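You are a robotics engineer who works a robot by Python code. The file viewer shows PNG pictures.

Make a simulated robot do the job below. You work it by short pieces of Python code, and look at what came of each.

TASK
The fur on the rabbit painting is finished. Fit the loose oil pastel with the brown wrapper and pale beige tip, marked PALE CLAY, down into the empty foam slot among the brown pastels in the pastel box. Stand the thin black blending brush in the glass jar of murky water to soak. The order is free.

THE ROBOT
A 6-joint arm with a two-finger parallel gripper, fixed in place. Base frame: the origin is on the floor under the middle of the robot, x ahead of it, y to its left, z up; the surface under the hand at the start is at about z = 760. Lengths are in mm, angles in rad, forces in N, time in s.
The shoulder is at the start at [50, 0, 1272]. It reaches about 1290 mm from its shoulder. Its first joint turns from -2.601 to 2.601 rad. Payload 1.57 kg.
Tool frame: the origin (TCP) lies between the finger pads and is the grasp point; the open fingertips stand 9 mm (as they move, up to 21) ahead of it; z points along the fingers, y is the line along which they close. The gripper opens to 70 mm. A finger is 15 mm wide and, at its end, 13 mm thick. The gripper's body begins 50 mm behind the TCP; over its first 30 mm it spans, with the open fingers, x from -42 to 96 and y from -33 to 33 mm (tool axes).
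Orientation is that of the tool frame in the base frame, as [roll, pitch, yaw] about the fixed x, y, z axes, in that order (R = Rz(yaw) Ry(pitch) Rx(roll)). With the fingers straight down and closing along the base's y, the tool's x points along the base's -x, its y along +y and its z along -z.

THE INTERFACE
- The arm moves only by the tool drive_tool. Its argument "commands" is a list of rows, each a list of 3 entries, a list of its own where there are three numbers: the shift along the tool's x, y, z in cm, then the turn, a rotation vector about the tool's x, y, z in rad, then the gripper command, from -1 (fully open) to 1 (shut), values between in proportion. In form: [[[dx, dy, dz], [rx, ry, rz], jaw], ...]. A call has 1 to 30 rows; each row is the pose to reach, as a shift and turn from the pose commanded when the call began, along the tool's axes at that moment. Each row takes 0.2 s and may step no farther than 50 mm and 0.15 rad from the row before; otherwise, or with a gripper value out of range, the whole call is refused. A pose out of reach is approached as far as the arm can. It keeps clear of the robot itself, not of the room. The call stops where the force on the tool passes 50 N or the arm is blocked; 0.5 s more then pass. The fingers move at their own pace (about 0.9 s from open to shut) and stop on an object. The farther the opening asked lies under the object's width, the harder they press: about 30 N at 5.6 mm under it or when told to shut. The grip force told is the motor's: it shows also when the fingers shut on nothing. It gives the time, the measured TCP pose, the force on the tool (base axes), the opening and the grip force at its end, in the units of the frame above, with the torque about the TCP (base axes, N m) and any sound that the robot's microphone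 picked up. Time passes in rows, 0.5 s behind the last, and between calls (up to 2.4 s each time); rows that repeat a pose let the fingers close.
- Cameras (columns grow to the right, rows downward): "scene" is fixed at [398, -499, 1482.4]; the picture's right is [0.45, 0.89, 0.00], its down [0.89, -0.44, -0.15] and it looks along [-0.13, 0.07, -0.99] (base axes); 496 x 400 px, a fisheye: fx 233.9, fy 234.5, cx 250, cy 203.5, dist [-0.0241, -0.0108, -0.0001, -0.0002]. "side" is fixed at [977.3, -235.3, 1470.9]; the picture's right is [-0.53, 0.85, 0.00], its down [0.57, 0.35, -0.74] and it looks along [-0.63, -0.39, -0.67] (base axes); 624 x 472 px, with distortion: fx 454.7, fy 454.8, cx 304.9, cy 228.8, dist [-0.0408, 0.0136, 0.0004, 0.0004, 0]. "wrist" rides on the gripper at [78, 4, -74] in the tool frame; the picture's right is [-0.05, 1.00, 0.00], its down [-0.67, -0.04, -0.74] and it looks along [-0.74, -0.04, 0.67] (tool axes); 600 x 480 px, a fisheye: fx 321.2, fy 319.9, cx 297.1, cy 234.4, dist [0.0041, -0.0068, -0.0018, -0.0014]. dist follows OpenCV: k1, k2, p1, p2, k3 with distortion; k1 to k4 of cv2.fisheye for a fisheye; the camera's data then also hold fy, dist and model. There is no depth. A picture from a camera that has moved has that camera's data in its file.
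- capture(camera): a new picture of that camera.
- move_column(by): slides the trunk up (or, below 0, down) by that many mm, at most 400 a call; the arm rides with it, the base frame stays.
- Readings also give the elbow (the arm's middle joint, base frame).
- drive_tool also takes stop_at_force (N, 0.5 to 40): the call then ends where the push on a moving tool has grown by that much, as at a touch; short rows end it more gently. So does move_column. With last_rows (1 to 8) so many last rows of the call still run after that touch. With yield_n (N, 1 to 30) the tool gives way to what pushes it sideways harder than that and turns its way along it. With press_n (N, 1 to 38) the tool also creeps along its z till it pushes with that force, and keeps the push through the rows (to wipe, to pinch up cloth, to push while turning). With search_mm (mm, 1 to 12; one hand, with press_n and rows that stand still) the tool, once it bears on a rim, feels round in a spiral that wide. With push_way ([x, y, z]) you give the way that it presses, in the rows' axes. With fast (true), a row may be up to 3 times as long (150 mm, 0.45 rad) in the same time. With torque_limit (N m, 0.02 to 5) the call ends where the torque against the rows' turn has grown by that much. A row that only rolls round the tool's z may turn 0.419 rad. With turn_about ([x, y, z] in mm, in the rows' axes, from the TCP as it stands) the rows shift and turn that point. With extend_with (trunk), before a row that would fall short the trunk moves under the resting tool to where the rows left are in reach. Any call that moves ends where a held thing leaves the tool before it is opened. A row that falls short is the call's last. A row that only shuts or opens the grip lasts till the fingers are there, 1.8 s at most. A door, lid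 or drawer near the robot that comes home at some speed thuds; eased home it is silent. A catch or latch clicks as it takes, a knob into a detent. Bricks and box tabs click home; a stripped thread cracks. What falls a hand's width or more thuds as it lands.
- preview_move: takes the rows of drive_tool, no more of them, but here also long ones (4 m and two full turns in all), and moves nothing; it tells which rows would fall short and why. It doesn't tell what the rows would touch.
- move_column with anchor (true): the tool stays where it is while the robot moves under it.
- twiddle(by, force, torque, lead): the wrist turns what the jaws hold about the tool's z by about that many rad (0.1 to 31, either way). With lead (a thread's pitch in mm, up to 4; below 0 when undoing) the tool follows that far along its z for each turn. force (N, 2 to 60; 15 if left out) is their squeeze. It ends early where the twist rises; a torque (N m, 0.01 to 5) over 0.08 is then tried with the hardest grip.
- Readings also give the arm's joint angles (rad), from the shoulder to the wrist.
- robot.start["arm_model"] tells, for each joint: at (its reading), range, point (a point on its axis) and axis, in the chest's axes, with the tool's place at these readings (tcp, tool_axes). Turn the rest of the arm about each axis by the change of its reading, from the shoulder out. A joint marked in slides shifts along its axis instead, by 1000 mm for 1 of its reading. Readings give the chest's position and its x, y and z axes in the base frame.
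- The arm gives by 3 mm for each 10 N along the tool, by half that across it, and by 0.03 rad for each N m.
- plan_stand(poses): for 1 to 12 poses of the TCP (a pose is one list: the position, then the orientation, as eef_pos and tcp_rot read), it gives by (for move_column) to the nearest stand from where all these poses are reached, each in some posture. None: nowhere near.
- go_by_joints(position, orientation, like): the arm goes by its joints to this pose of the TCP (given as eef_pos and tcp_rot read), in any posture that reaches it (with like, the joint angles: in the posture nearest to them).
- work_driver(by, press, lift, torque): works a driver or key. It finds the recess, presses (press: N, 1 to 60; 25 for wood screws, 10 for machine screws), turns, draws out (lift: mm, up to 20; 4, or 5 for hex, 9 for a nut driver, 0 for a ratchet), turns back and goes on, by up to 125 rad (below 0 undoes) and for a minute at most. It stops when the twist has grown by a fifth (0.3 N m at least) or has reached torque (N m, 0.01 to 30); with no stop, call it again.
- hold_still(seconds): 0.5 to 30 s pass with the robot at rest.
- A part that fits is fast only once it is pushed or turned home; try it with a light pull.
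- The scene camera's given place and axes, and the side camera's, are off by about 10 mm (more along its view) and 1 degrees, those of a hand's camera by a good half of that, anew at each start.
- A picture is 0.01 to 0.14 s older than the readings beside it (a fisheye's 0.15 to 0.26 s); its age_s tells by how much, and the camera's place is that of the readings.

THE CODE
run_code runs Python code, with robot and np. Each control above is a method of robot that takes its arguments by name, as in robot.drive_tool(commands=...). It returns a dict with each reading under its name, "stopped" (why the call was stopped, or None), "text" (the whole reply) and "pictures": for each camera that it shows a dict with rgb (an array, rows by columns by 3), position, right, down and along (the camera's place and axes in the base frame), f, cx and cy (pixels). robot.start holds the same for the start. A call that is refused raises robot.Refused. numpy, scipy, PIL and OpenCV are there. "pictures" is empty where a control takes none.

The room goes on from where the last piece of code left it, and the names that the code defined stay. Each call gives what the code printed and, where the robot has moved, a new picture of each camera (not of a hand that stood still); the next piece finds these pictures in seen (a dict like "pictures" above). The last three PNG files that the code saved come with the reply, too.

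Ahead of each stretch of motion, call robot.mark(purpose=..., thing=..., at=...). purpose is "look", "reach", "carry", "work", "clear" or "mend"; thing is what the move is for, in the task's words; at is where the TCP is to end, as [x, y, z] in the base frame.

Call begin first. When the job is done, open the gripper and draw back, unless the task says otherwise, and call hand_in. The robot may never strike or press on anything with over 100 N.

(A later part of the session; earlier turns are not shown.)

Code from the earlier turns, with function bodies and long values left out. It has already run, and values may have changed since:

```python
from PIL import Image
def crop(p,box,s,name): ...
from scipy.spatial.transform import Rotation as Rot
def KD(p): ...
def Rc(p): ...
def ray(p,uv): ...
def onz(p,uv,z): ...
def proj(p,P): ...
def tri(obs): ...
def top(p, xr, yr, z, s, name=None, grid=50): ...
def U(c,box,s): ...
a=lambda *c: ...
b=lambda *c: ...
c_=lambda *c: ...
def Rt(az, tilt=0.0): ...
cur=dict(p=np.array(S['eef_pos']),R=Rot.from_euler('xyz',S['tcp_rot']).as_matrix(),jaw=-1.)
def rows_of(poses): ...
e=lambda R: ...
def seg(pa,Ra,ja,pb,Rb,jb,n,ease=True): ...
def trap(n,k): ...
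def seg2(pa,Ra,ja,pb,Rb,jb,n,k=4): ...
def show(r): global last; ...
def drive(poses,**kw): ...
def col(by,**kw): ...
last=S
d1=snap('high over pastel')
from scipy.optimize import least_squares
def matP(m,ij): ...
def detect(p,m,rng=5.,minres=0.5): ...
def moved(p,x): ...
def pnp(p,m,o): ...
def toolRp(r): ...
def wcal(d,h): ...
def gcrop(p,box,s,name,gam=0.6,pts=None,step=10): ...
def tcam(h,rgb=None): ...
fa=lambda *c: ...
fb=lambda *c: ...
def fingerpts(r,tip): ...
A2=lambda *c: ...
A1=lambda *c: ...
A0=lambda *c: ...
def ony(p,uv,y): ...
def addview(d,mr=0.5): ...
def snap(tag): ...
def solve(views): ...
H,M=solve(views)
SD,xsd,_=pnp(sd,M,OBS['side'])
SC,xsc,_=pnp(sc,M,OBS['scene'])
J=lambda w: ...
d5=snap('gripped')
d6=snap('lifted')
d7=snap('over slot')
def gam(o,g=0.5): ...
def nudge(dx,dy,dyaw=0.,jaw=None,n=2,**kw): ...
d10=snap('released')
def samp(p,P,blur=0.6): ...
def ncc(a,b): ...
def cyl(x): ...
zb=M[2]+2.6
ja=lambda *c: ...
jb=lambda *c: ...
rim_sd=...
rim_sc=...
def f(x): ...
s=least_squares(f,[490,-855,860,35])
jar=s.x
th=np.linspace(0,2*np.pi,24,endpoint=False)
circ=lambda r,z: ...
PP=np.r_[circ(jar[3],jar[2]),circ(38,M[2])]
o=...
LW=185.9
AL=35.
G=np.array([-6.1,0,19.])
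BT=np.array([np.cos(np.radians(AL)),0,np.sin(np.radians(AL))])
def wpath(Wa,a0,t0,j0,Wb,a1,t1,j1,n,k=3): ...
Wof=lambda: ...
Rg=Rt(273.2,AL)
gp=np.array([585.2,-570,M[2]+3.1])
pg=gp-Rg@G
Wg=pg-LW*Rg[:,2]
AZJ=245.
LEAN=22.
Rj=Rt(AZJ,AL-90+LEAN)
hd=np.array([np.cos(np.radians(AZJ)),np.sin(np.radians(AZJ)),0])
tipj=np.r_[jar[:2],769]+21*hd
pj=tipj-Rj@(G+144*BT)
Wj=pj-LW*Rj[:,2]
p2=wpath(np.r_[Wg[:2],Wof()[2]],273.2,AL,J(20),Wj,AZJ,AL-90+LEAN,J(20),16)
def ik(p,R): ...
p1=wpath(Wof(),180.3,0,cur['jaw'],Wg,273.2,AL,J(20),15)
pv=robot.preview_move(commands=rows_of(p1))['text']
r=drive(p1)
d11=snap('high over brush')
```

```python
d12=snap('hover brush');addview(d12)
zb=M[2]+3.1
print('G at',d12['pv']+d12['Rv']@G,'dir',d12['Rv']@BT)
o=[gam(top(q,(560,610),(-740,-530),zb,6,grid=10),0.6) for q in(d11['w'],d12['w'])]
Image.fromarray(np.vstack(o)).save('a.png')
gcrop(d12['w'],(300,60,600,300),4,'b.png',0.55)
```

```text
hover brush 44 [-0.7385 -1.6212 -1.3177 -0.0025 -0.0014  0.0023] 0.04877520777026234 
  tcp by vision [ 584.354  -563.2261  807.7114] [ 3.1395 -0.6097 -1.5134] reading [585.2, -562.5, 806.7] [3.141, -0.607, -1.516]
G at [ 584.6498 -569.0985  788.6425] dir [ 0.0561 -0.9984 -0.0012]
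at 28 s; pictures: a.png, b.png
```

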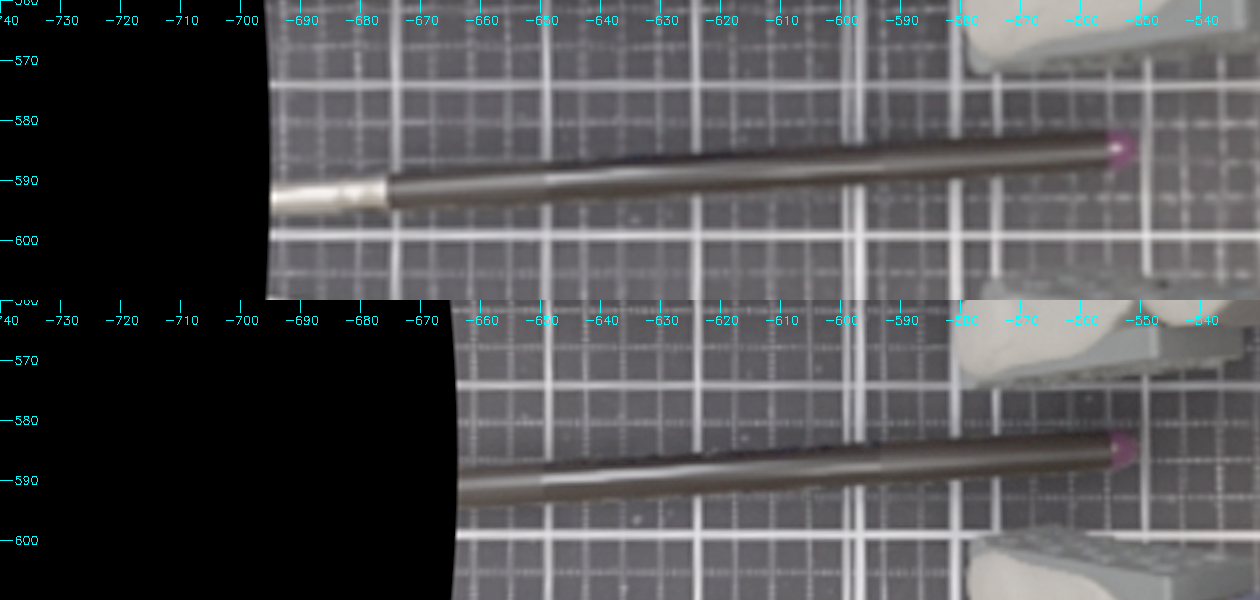

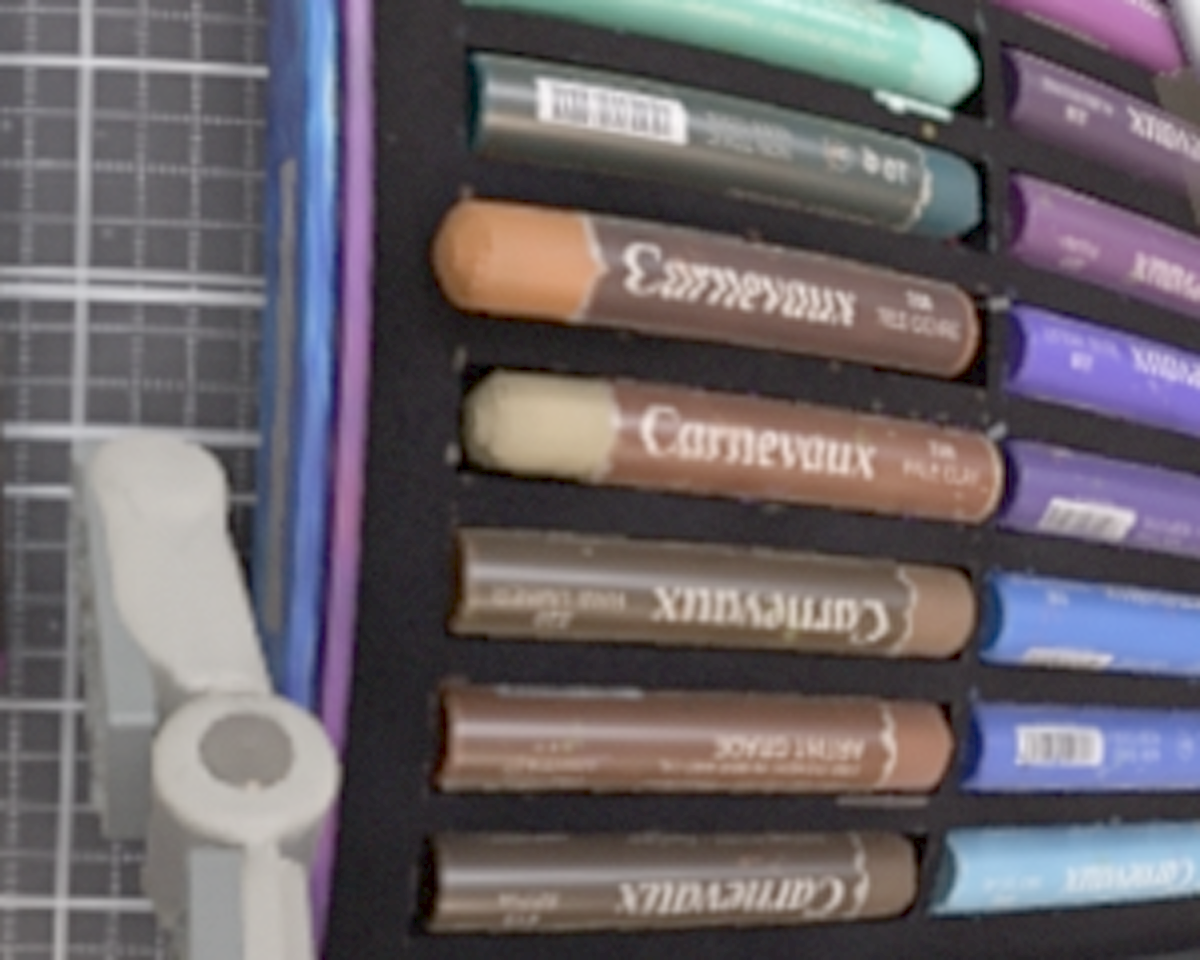

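```python
for yc in(-583.9,-567.4,-550.4):
    for lo,hi in((466,490),(495,526)):
        best=[]
        for zc in np.arange(776,784,0.1):
            P=cyl([464,yc,0,zc,zc,0]);m=(P[:,0]>lo)&(P[:,0]<hi)
            if yc==-567.4: best.append((round(ncc(samp(d7['w'],P[m&(P[:,0]<515)]),samp(d12['w'],P[m&(P[:,0]<515)])),3),round(zc,2)))
            else: best.append((round(ncc(samp(d10['w'],P[m]),samp(d12['w'],P[m])),3),round(zc,2)))
        print(yc,lo,max(best))
robot.mark(purpose='reach',thing='thin black blending brush',at=[float(v) for v in pg])
col(-23.6,stop_at_force=2.5)
d13=snap('round brush');addview(d13)
print('G at',d13['pv']+d13['Rv']@G,'corner',d13['pv']+d13['Rv']@[-7.5,0,21])
gcrop(d13['w'],(190,90,410,310),4,'a.png',0.6)
```

```text
-583.9 466 (np.float64(0.775), np.float64(779.2))
-583.9 495 (np.float64(0.655), np.float64(779.1))
-567.4 466 (np.float64(0.91), np.float64(779.0))
-567.4 495 (np.float64(0.867), np.float64(779.0))
-550.4 466 (np.float64(0.86), np.float64(779.0))
-550.4 495 (np.float64(0.721), np.float64(783.9))
{'t': 30.4, 'stopped': None, 'eef_pos': [584.8, -562.2, 784.9], 'tcp_rot': [3.141, -0.607, -1.516], 'contact_force': [-0.1, 0.2, -0.2], 'torque': [0.02, 0.01, 0.01], 'width': 19.2, 'grip_force': 0.1, 'joint angles': [0.712, 0.0, 0.113, 0.105, -0.464, -1.164, -2.241], 'chest position': [-0.3, 0.0, 938.6]}
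round brush 33 [-0.7614  0.1198 -0.3425 -0.0016  0.      0.0003] 0.04611959536927657 
  tcp by vision [ 584.1609 -562.9361  786.5941] [ 3.1397 -0.6093 -1.5138] reading [584.8, -562.2, 784.9] [3.141, -0.607, -1.516]
G at [ 584.4601 -568.7995  767.522 ] corner [ 584.4562 -568.7962  765.0807]
at 30 s; pictures: scene, wrist, side, a.png
```

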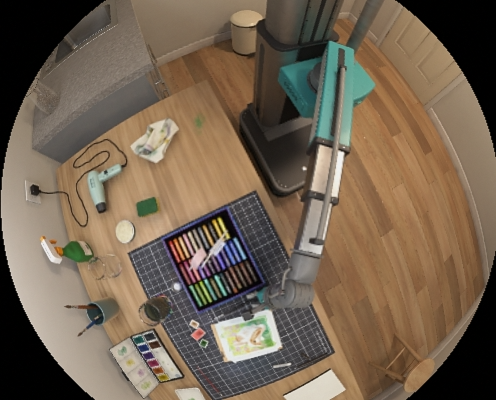

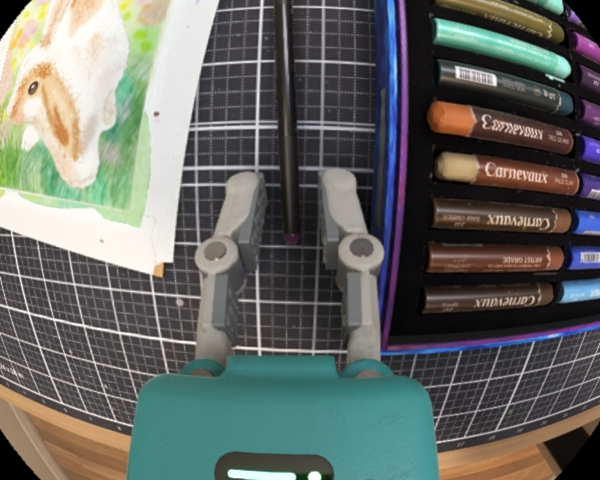

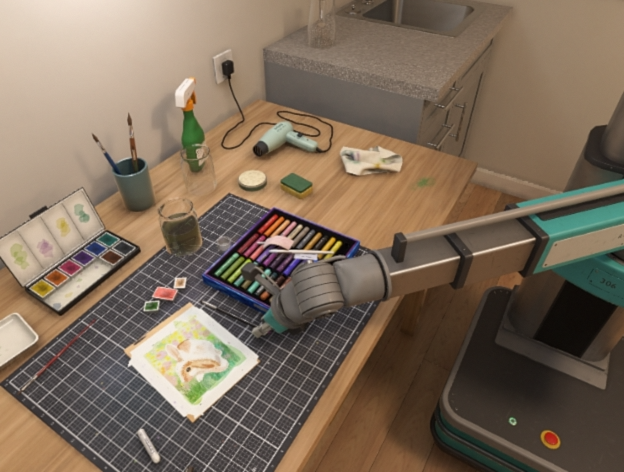

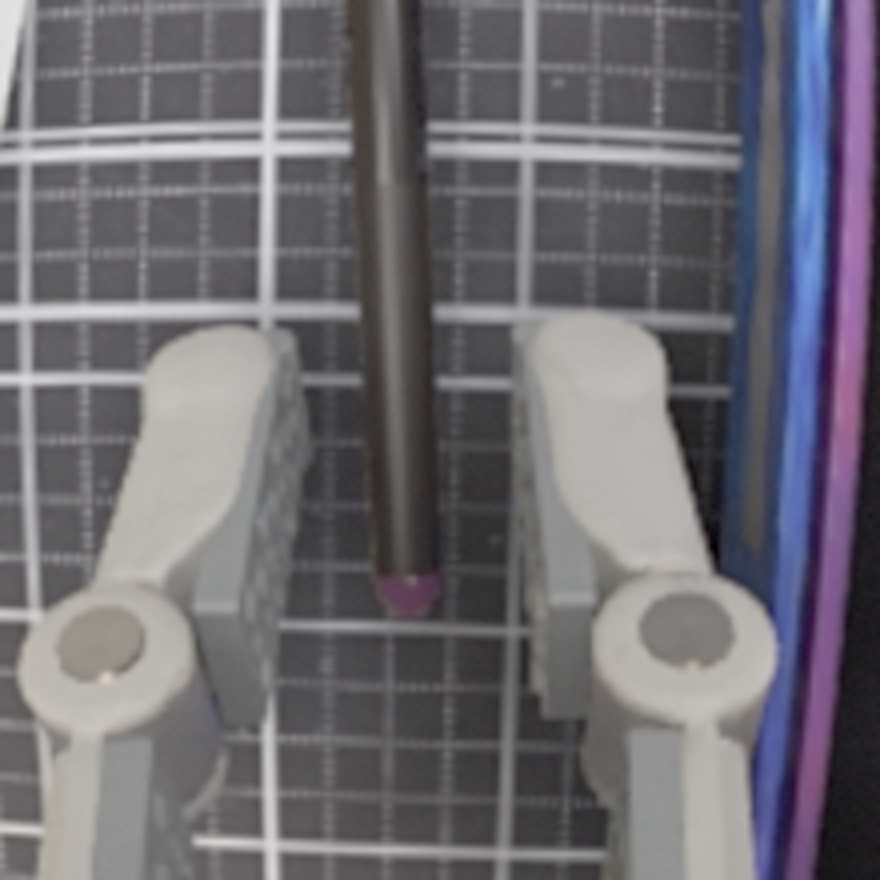

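```python
d13=snap('round brush');addview(d13)
cz=(d13['pv']+d13['Rv']@[-7.5,0,21])[2];print('corner over mat',cz-M[2])
col(-(cz-M[2]),stop_at_force=2.5)
d14=snap('round brush low');addview(d14)
print('G at',d14['pv']+d14['Rv']@G,'corner',d14['pv']+d14['Rv']@[-7.5,0,21])
```

```text
round brush 33 [-0.7607  0.1208 -0.3417 -0.0016  0.      0.0003] 0.04669750785316751 
  tcp by vision [ 584.1611 -562.9358  786.5948] [ 3.1397 -0.6093 -1.5138] reading [584.8, -562.2, 784.9] [3.141, -0.607, -1.516]
corner over mat 3.3803693940760695
{'t': 31.4, 'stopped': 'the force on the tool changed by as much as was asked; the commanded pose is now the measured one', 'eef_pos': [584.2, -561.7, 784.2], 'tcp_rot': [3.14, -0.61, -1.516], 'contact_force': [-0.1, 0.0, 2.6], 'torque': [-0.01, -0.05, 0.0], 'width': 19.2, 'grip_force': 0.1, 'joint angles': [0.712, 0.0, 0.113, 0.105, -0.466, -1.162, -2.239], 'chest position': [-0.4, 1.2, 937.2]}
  > stopped: the force on the tool changed by as much as was asked; the commanded pose is now the measured one
round brush low 31 [-1.1813  0.8806 -0.6096 -0.0039 -0.0011 -0.    ] 0.04156850689503244 
  tcp by vision [ 584.2868 -562.896   783.9632] [ 3.1402 -0.6124 -1.514 ] reading [584.2, -561.7, 784.2] [3.14, -0.61, -1.516]
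G at [ 584.5953 -568.8172  764.9101] corner [ 584.5926 -568.8213  762.4688]
at 31 s; pictures: scene, wrist, side
```

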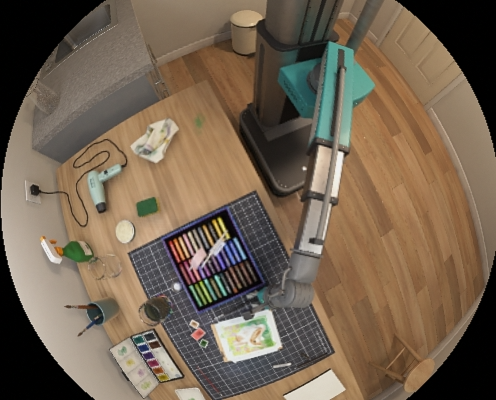

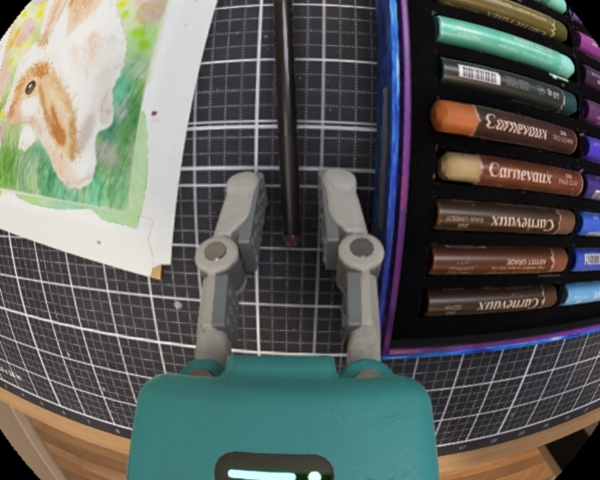

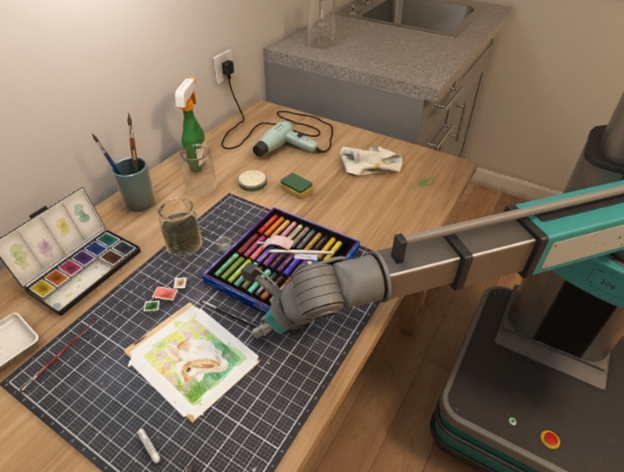

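```python
cur['p']=np.array(last['eef_pos']);cur['R']=toolRp(last)[0]
drive([(cur['p'],cur['R'],J(11)),(cur['p'],cur['R'],J(1.5))])
d15=snap('brush gripped');addview(d15)
print('G at',d15['pv']+d15['Rv']@G)
gcrop(d15['w'],(190,90,410,310),4,'a.png',0.6)
gcrop(d15['side'],(185,280,285,350),10,'b.png',0.6)
```

```text
{'t': 32.6, 'stopped': None, 'eef_pos': [584.1, -561.3, 784.1], 'tcp_rot': [3.14, -0.61, -1.516], 'contact_force': [0.4, -0.5, 0.5], 'torque': [-0.01, 0.03, 0.02], 'width': 7.5, 'grip_force': 18.1, 'joint angles': [0.71, 0.0, 0.113, 0.105, -0.466, -1.162, -2.239], 'chest position': [-0.3, 1.1, 937.3]}
  > mean force: [-0.12, -0.34, 1.66]
brush gripped 32 [-1.2598  0.6899 -0.6048 -0.0024 -0.0013  0.    ] 0.042231713864964604 
  tcp by vision [ 584.1642 -562.5429  783.9019] [ 3.141  -0.611  -1.5143] reading [584.1, -561.3, 784.1] [3.14, -0.61, -1.516]
G at [ 584.4848 -568.4372  764.8409]
at 33 s; pictures: scene, wrist, side, a.png, b.png
```

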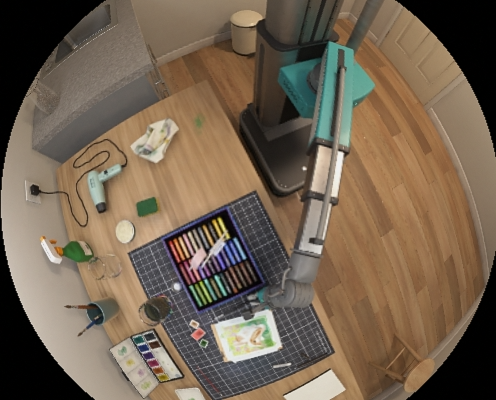

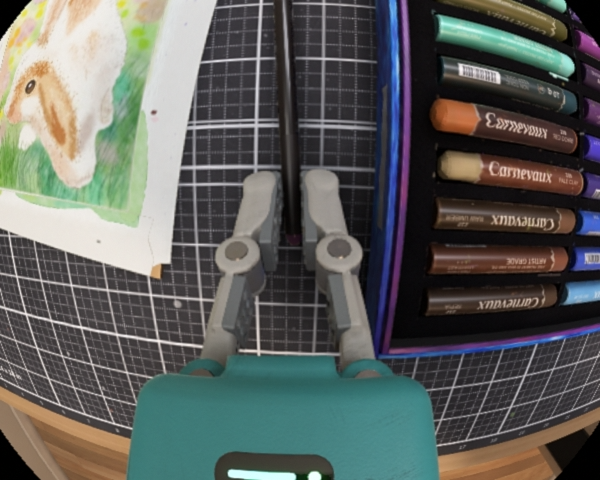

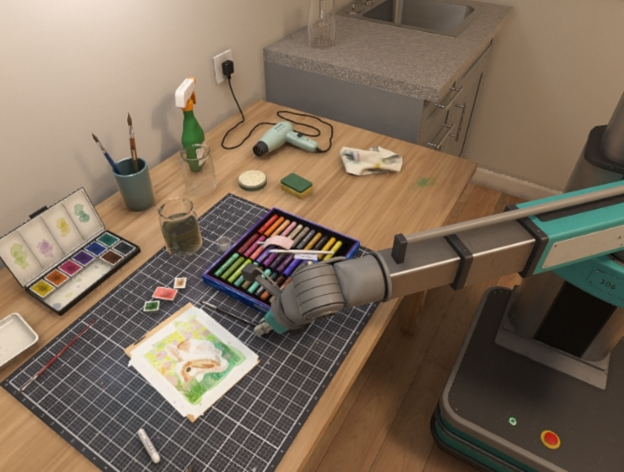

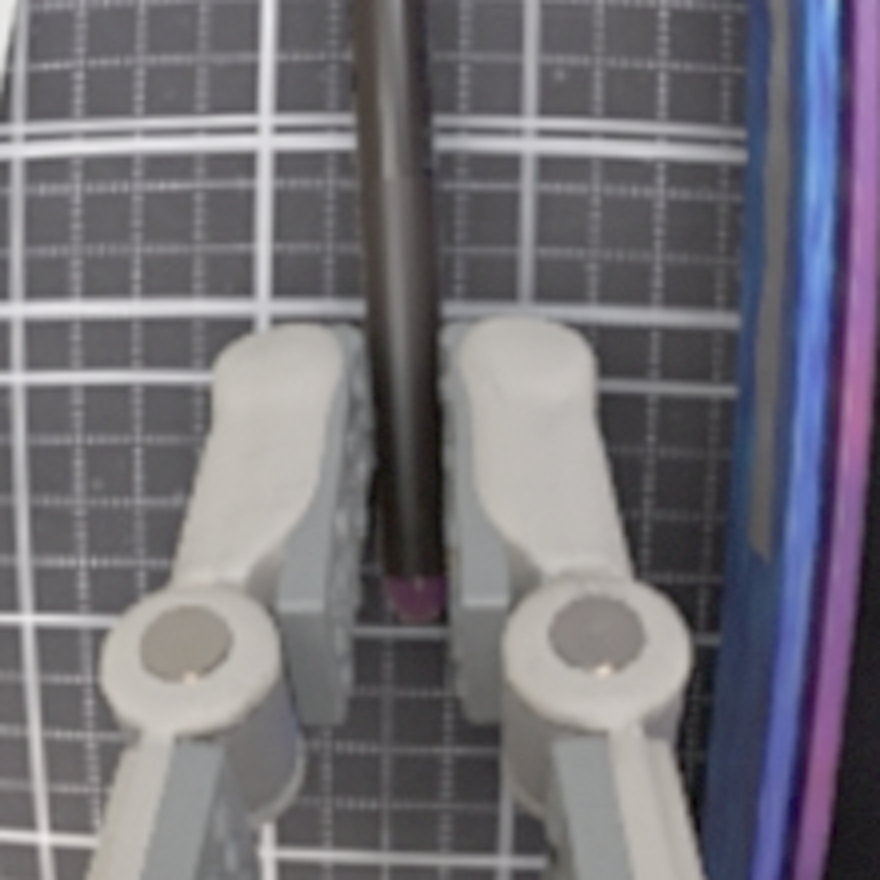

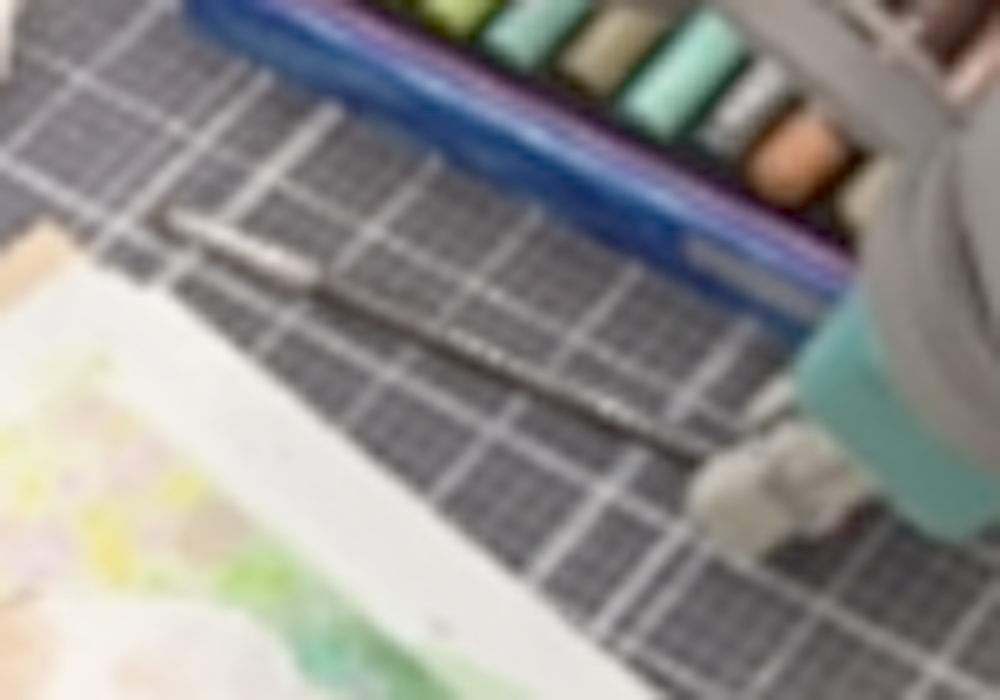

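```python
BL=146.7
tipj=np.r_[jar[:2],769]+21*hd;pj=tipj-Rj@(G+BL*BT);Wj=pj-LW*Rj[:,2]
robot.mark(purpose='carry',thing='thin black blending brush to the jar of murky water',at=[float(v) for v in pj])
up=Wj[2]+(870-769)+22-(d15['pv']-LW*d15['Rv'][:,2])[2];print('up',up)
r=col(30)
if not r['stopped'] and r['width']>4:
    col(up-30)
```

```text
up 260.3820461839505
{'t': 33.6, 'stopped': None, 'eef_pos': [586.1, -562.2, 814.1], 'tcp_rot': [3.14, -0.61, -1.516], 'contact_force': [-0.6, 0.2, -0.4], 'torque': [0.03, 0.02, -0.04], 'width': 7.5, 'grip_force': 18.1, 'joint angles': [0.712, 0.0, 0.113, 0.105, -0.464, -1.162, -2.239], 'chest position': [-0.3, 0.6, 966.4]}
{'t': 36.6, 'stopped': None, 'eef_pos': [586.5, -562.2, 1044.0], 'tcp_rot': [3.141, -0.609, -1.515], 'contact_force': [-0.7, 0.6, -0.5], 'torque': [-0.01, 0.01, -0.01], 'width': 7.5, 'grip_force': 18.1, 'joint angles': [0.71, 0.0, 0.113, 0.105, -0.464, -1.164, -2.241], 'chest position': [-0.1, -0.2, 1197.9]}
at 37 s; pictures: scene, wrist, side
```

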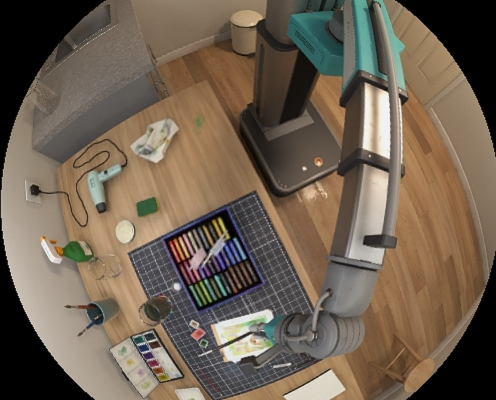

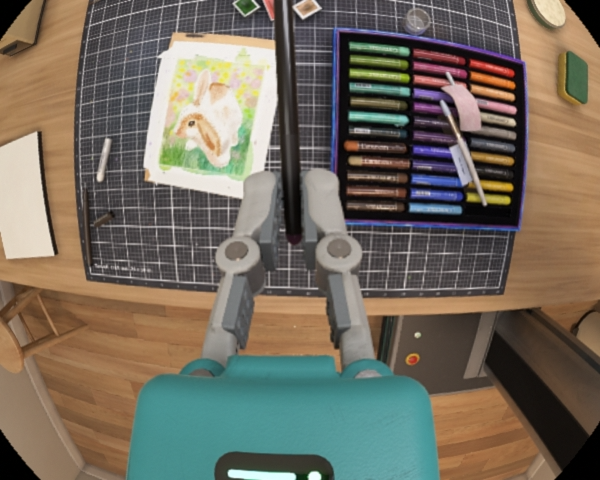

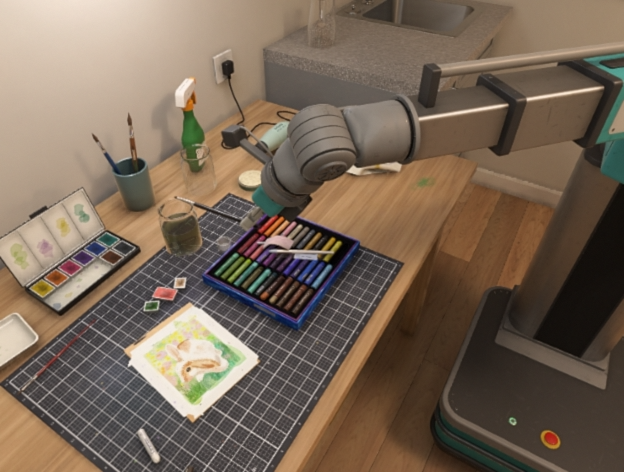

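```python
d16=snap('brush lifted');addview(d16,0.4)
def brushviz(d,bt=None):
    bt=BT if bt is None else bt
    P=np.array([d['pv']+d['Rv']@(G+s*bt) for s in(-18,0,40,80,107,BL)]);print(P[[1,-1]])
    o=[]
    for q in(moved(d['side'],xsd),moved(d['scene'],xsc)):
        uv=proj(q,P);c=uv[[0,-1]].mean(0).astype(int);c=np.clip(c,70,np.array(q['rgb'].shape[1::-1])-70);o.append(gcrop(q,(c[0]-70,c[1]-70,c[0]+70,c[1]+70),6,None,0.7,uv))
    Image.fromarray(np.hstack(o)).save('b.png')
brushviz(d16)
gcrop(d16['w'],(190,90,410,310),4,'a.png',0.6)
```

```text
brush lifted 111 [-2.4501  0.0897 -2.0367 -0.0022 -0.001  -0.    ] 0.10838326735307646 
  tcp by vision [ 583.5532 -562.253  1042.1816] [ 3.1408 -0.6101 -1.5139] reading [586.5, -562.2, 1044.0] [3.141, -0.609, -1.515]
[[ 583.8729 -568.132  1023.1134]
 [ 592.1542 -714.6083 1022.9988]]
at 37 s; pictures: b.png, a.png
```

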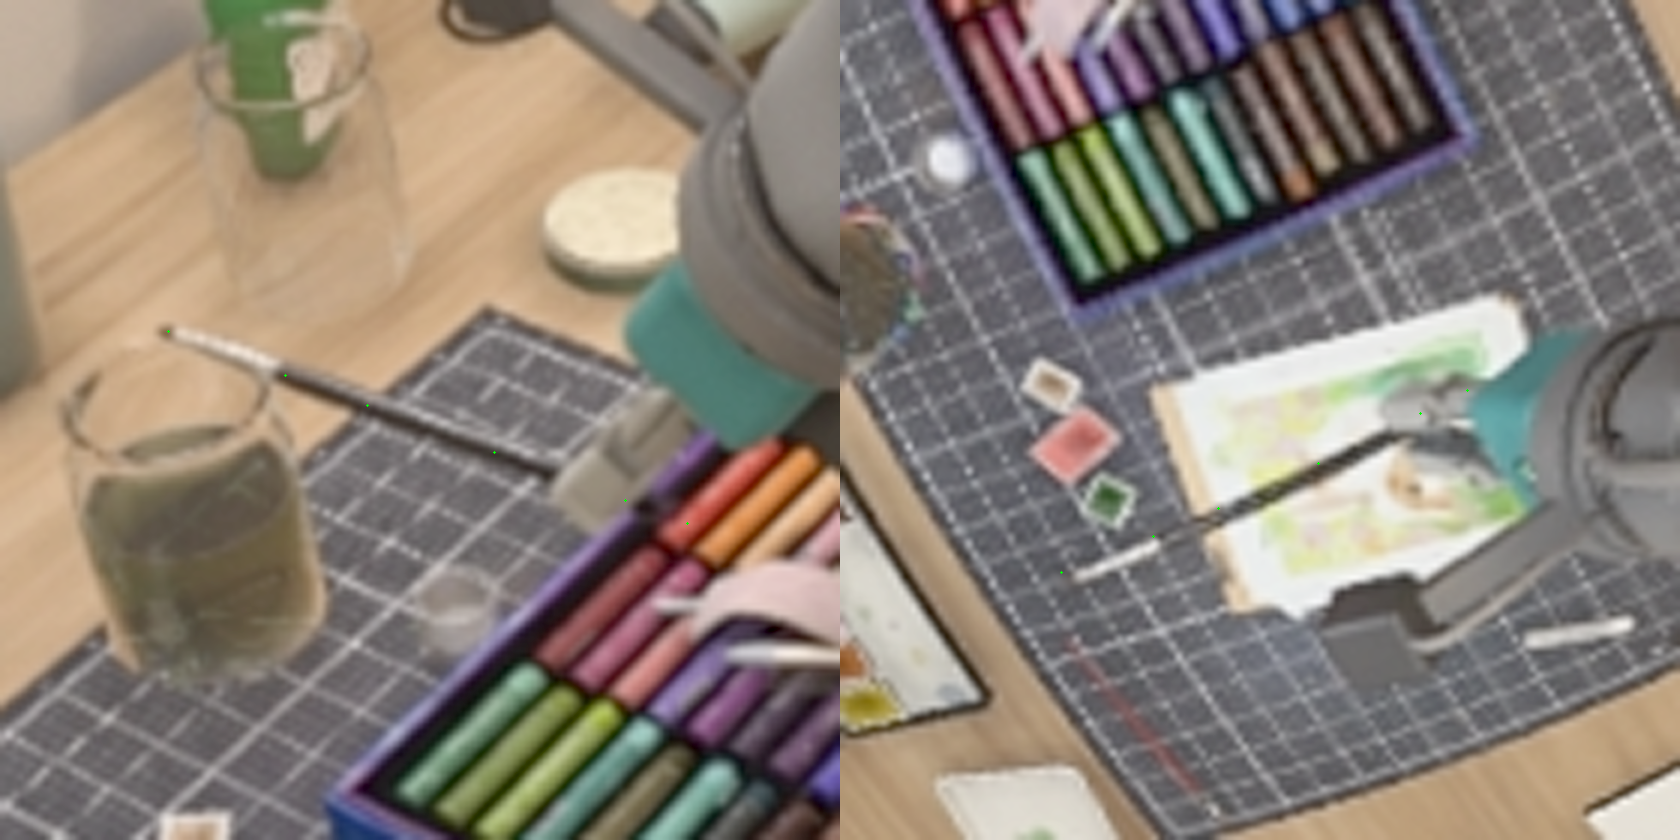

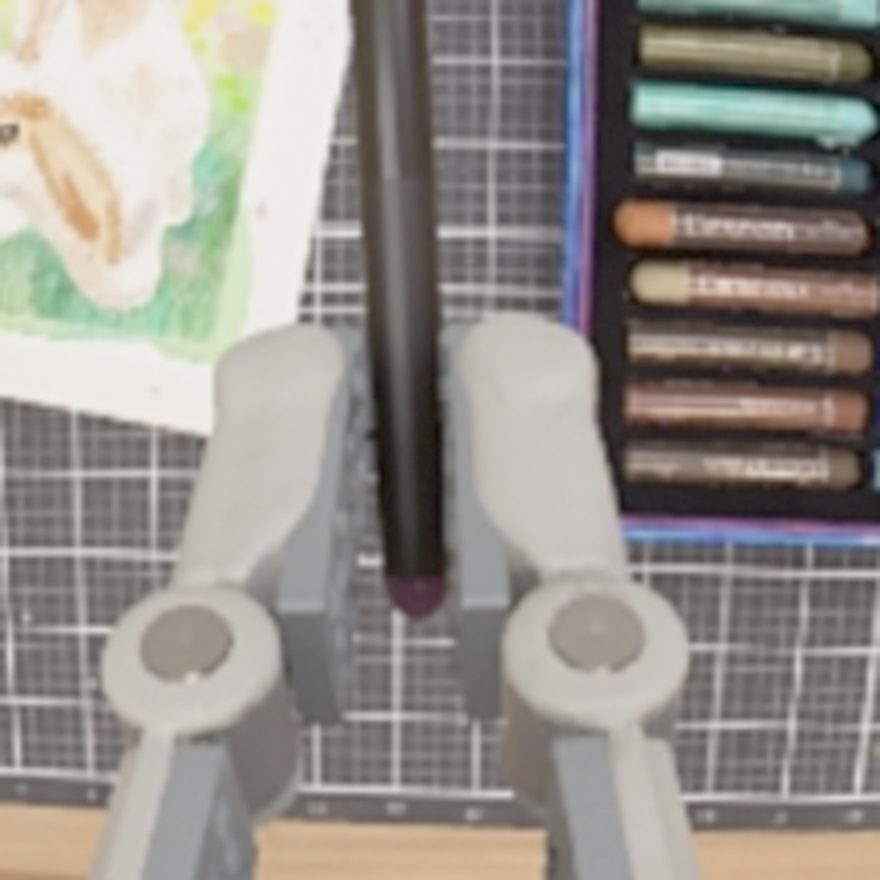

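```python
p2=wpath(Wof(),273.2,AL,cur['jaw'],Wj,AZJ,AL-90+LEAN,cur['jaw'],18,4)
print(np.round([p+R@(G+BL*BT) for p,R,j in p2])[1::2])
pv=robot.preview_move(commands=rows_of(p2))['text'];print(pv)
assert pv.startswith('every')
drive(p2)
snap('x');d17=snap('over jar');addview(d17,0.4)
brushviz(d17)
PP=np.r_[circ(jar[3],jar[2]),circ(38,M[2])]
gcrop(d17['w'],(170,0,430,240),4,'a.png',0.7,proj(d17['w'],PP))
print('want tip',tipj)
```

```text
[[ 580. -727. 1011.]
 [ 552. -755.  978.]
 [ 525. -780.  946.]
 [ 503. -800.  920.]
 [ 487. -817.  902.]
 [ 478. -832.  890.]
 [ 475. -849.  886.]
 [ 478. -864.  890.]
 [ 480. -872.  893.]]
every row is in reach
{'t': 40.7, 'stopped': None, 'eef_pos': [497.3, -835.9, 1041.5], 'tcp_rot': [3.14, 0.578, -2.006], 'contact_force': [0.6, 0.6, -1.1], 'torque': [0.04, -0.02, -0.04], 'width': 7.5, 'grip_force': 17.9, 'joint angles': [1.159, 0.0, 0.271, 0.264, 0.452, -1.943, -2.21], 'chest position': [-0.3, -0.3, 1198.2]}
over jar 19 [-0.4697 -1.6226 -0.7067 -0.0024  0.0002 -0.0009] 0.05867893084774778 
  tcp by vision [ 496.3151 -837.3908 1041.3801] [ 3.1403  0.5759 -2.0044] reading [497.3, -835.9, 1041.5] [3.14, 0.578, -2.006]
[[ 502.79   -823.348  1028.7672]
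 [ 479.6026 -873.1773  892.7512]]
want tip [ 480.2312 -872.0267  769.    ]
at 41 s; pictures: scene, wrist, side, b.png, a.png
```

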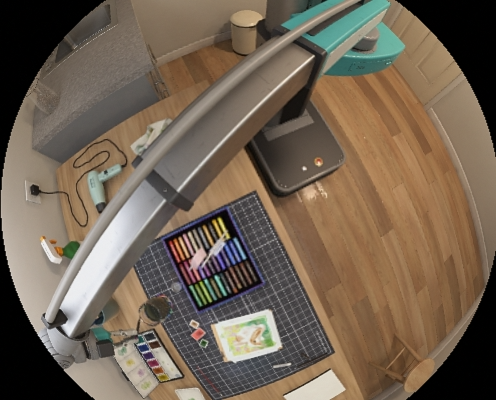

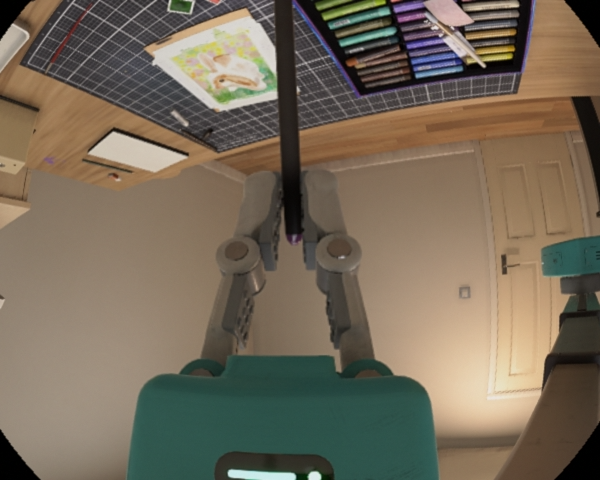

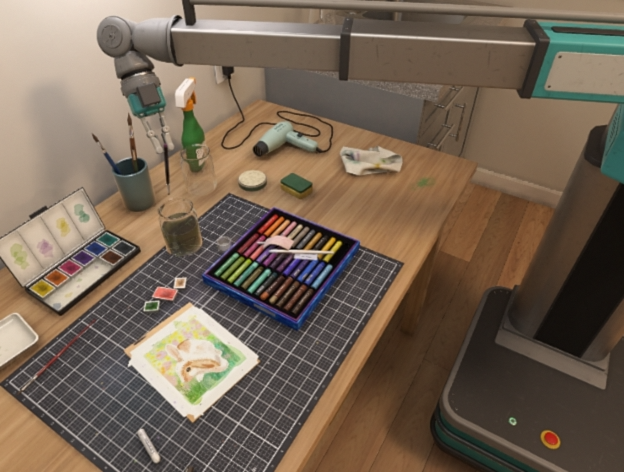

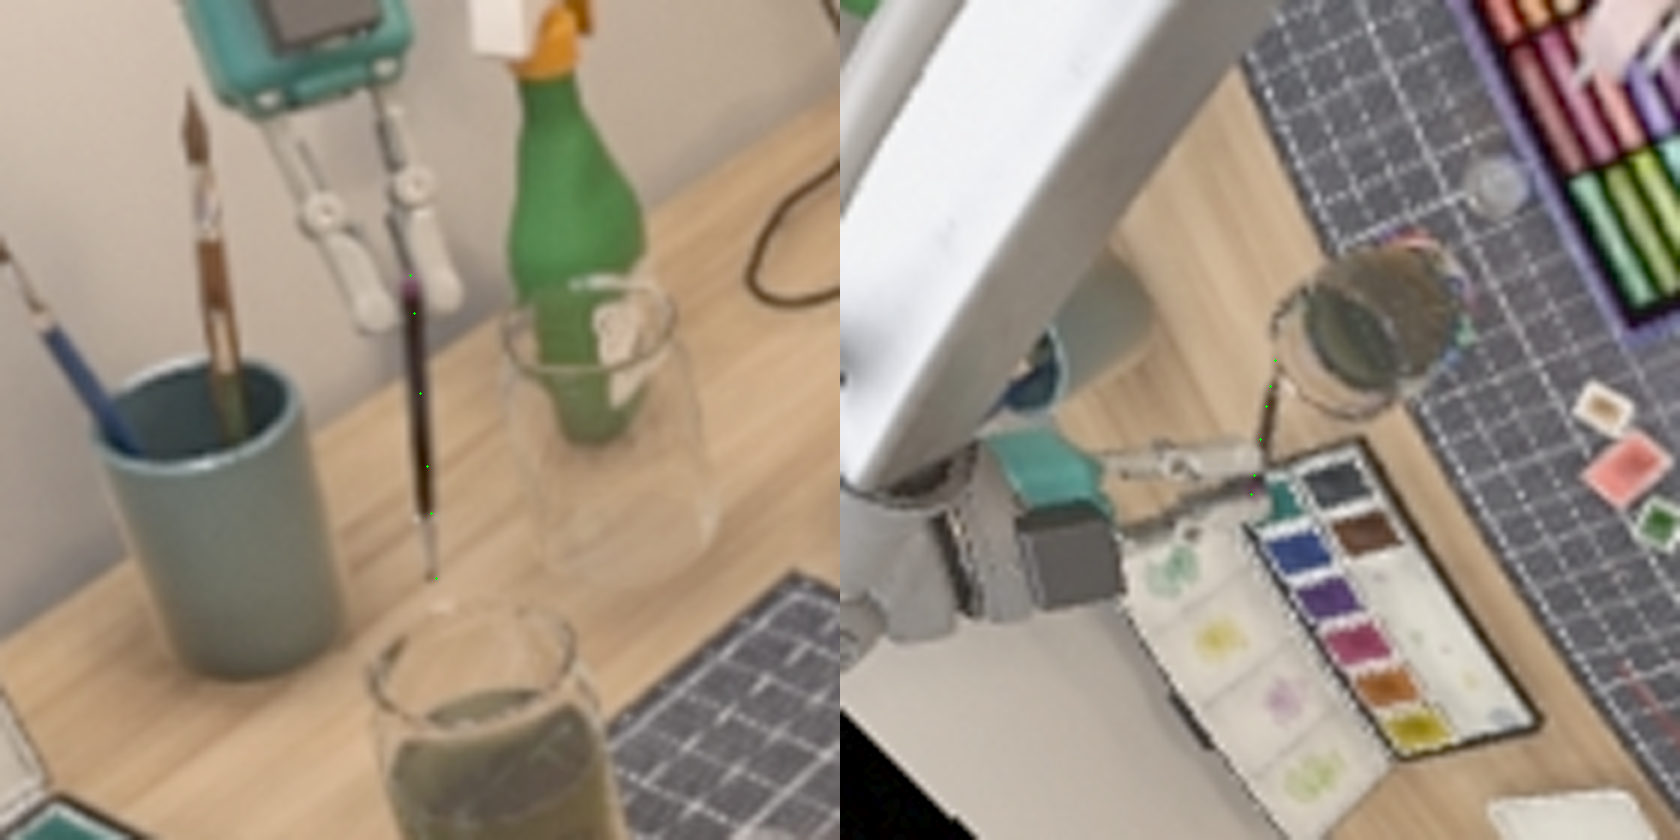

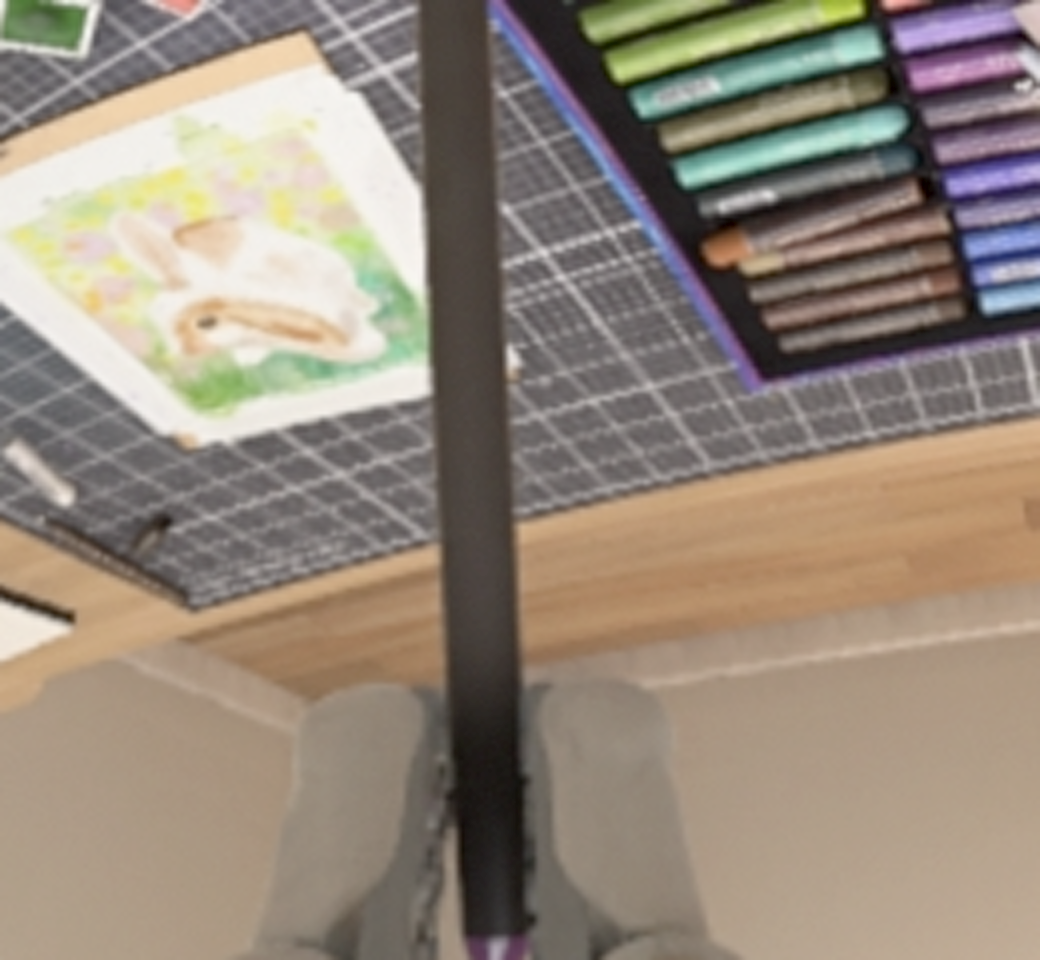

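```python
robot.mark(purpose='carry',thing='thin black blending brush into the jar of murky water',at=[float(v) for v in pj])
col(-108,stop_at_force=2.5)
snap('x');d18=snap('in jar');addview(d18,0.3)
brushviz(d18)
PP=circ(jar[3],jar[2])
gcrop(d18['w'],(100,0,500,280),3,'a.png',0.7,proj(d18['w'],PP))
```

```text
{'t': 47.9, 'stopped': None, 'eef_pos': [498.5, -836.1, 934.0], 'tcp_rot': [3.14, 0.574, -2.005], 'contact_force': [-0.5, -0.5, -0.5], 'torque': [0.01, 0.0, -0.03], 'width': 7.5, 'grip_force': 17.7, 'joint angles': [1.159, 0.0, 0.271, 0.264, 0.452, -1.943, -2.21], 'chest position': [0.1, 0.8, 1089.9]}
in jar 30 [-1.5755 -1.006  -1.6142 -0.0001 -0.0008 -0.0002] 0.04904404739402679 
  tcp by vision [ 497.1136 -837.6214  932.3737] [-3.141   0.576  -2.0021] reading [498.5, -836.1, 934.0] [3.14, 0.574, -2.005]
[[ 503.5876 -823.5769  919.761 ]
 [ 480.6545 -873.5094  783.7407]]
at 48 s; pictures: scene, wrist, side, b.png, a.png
```

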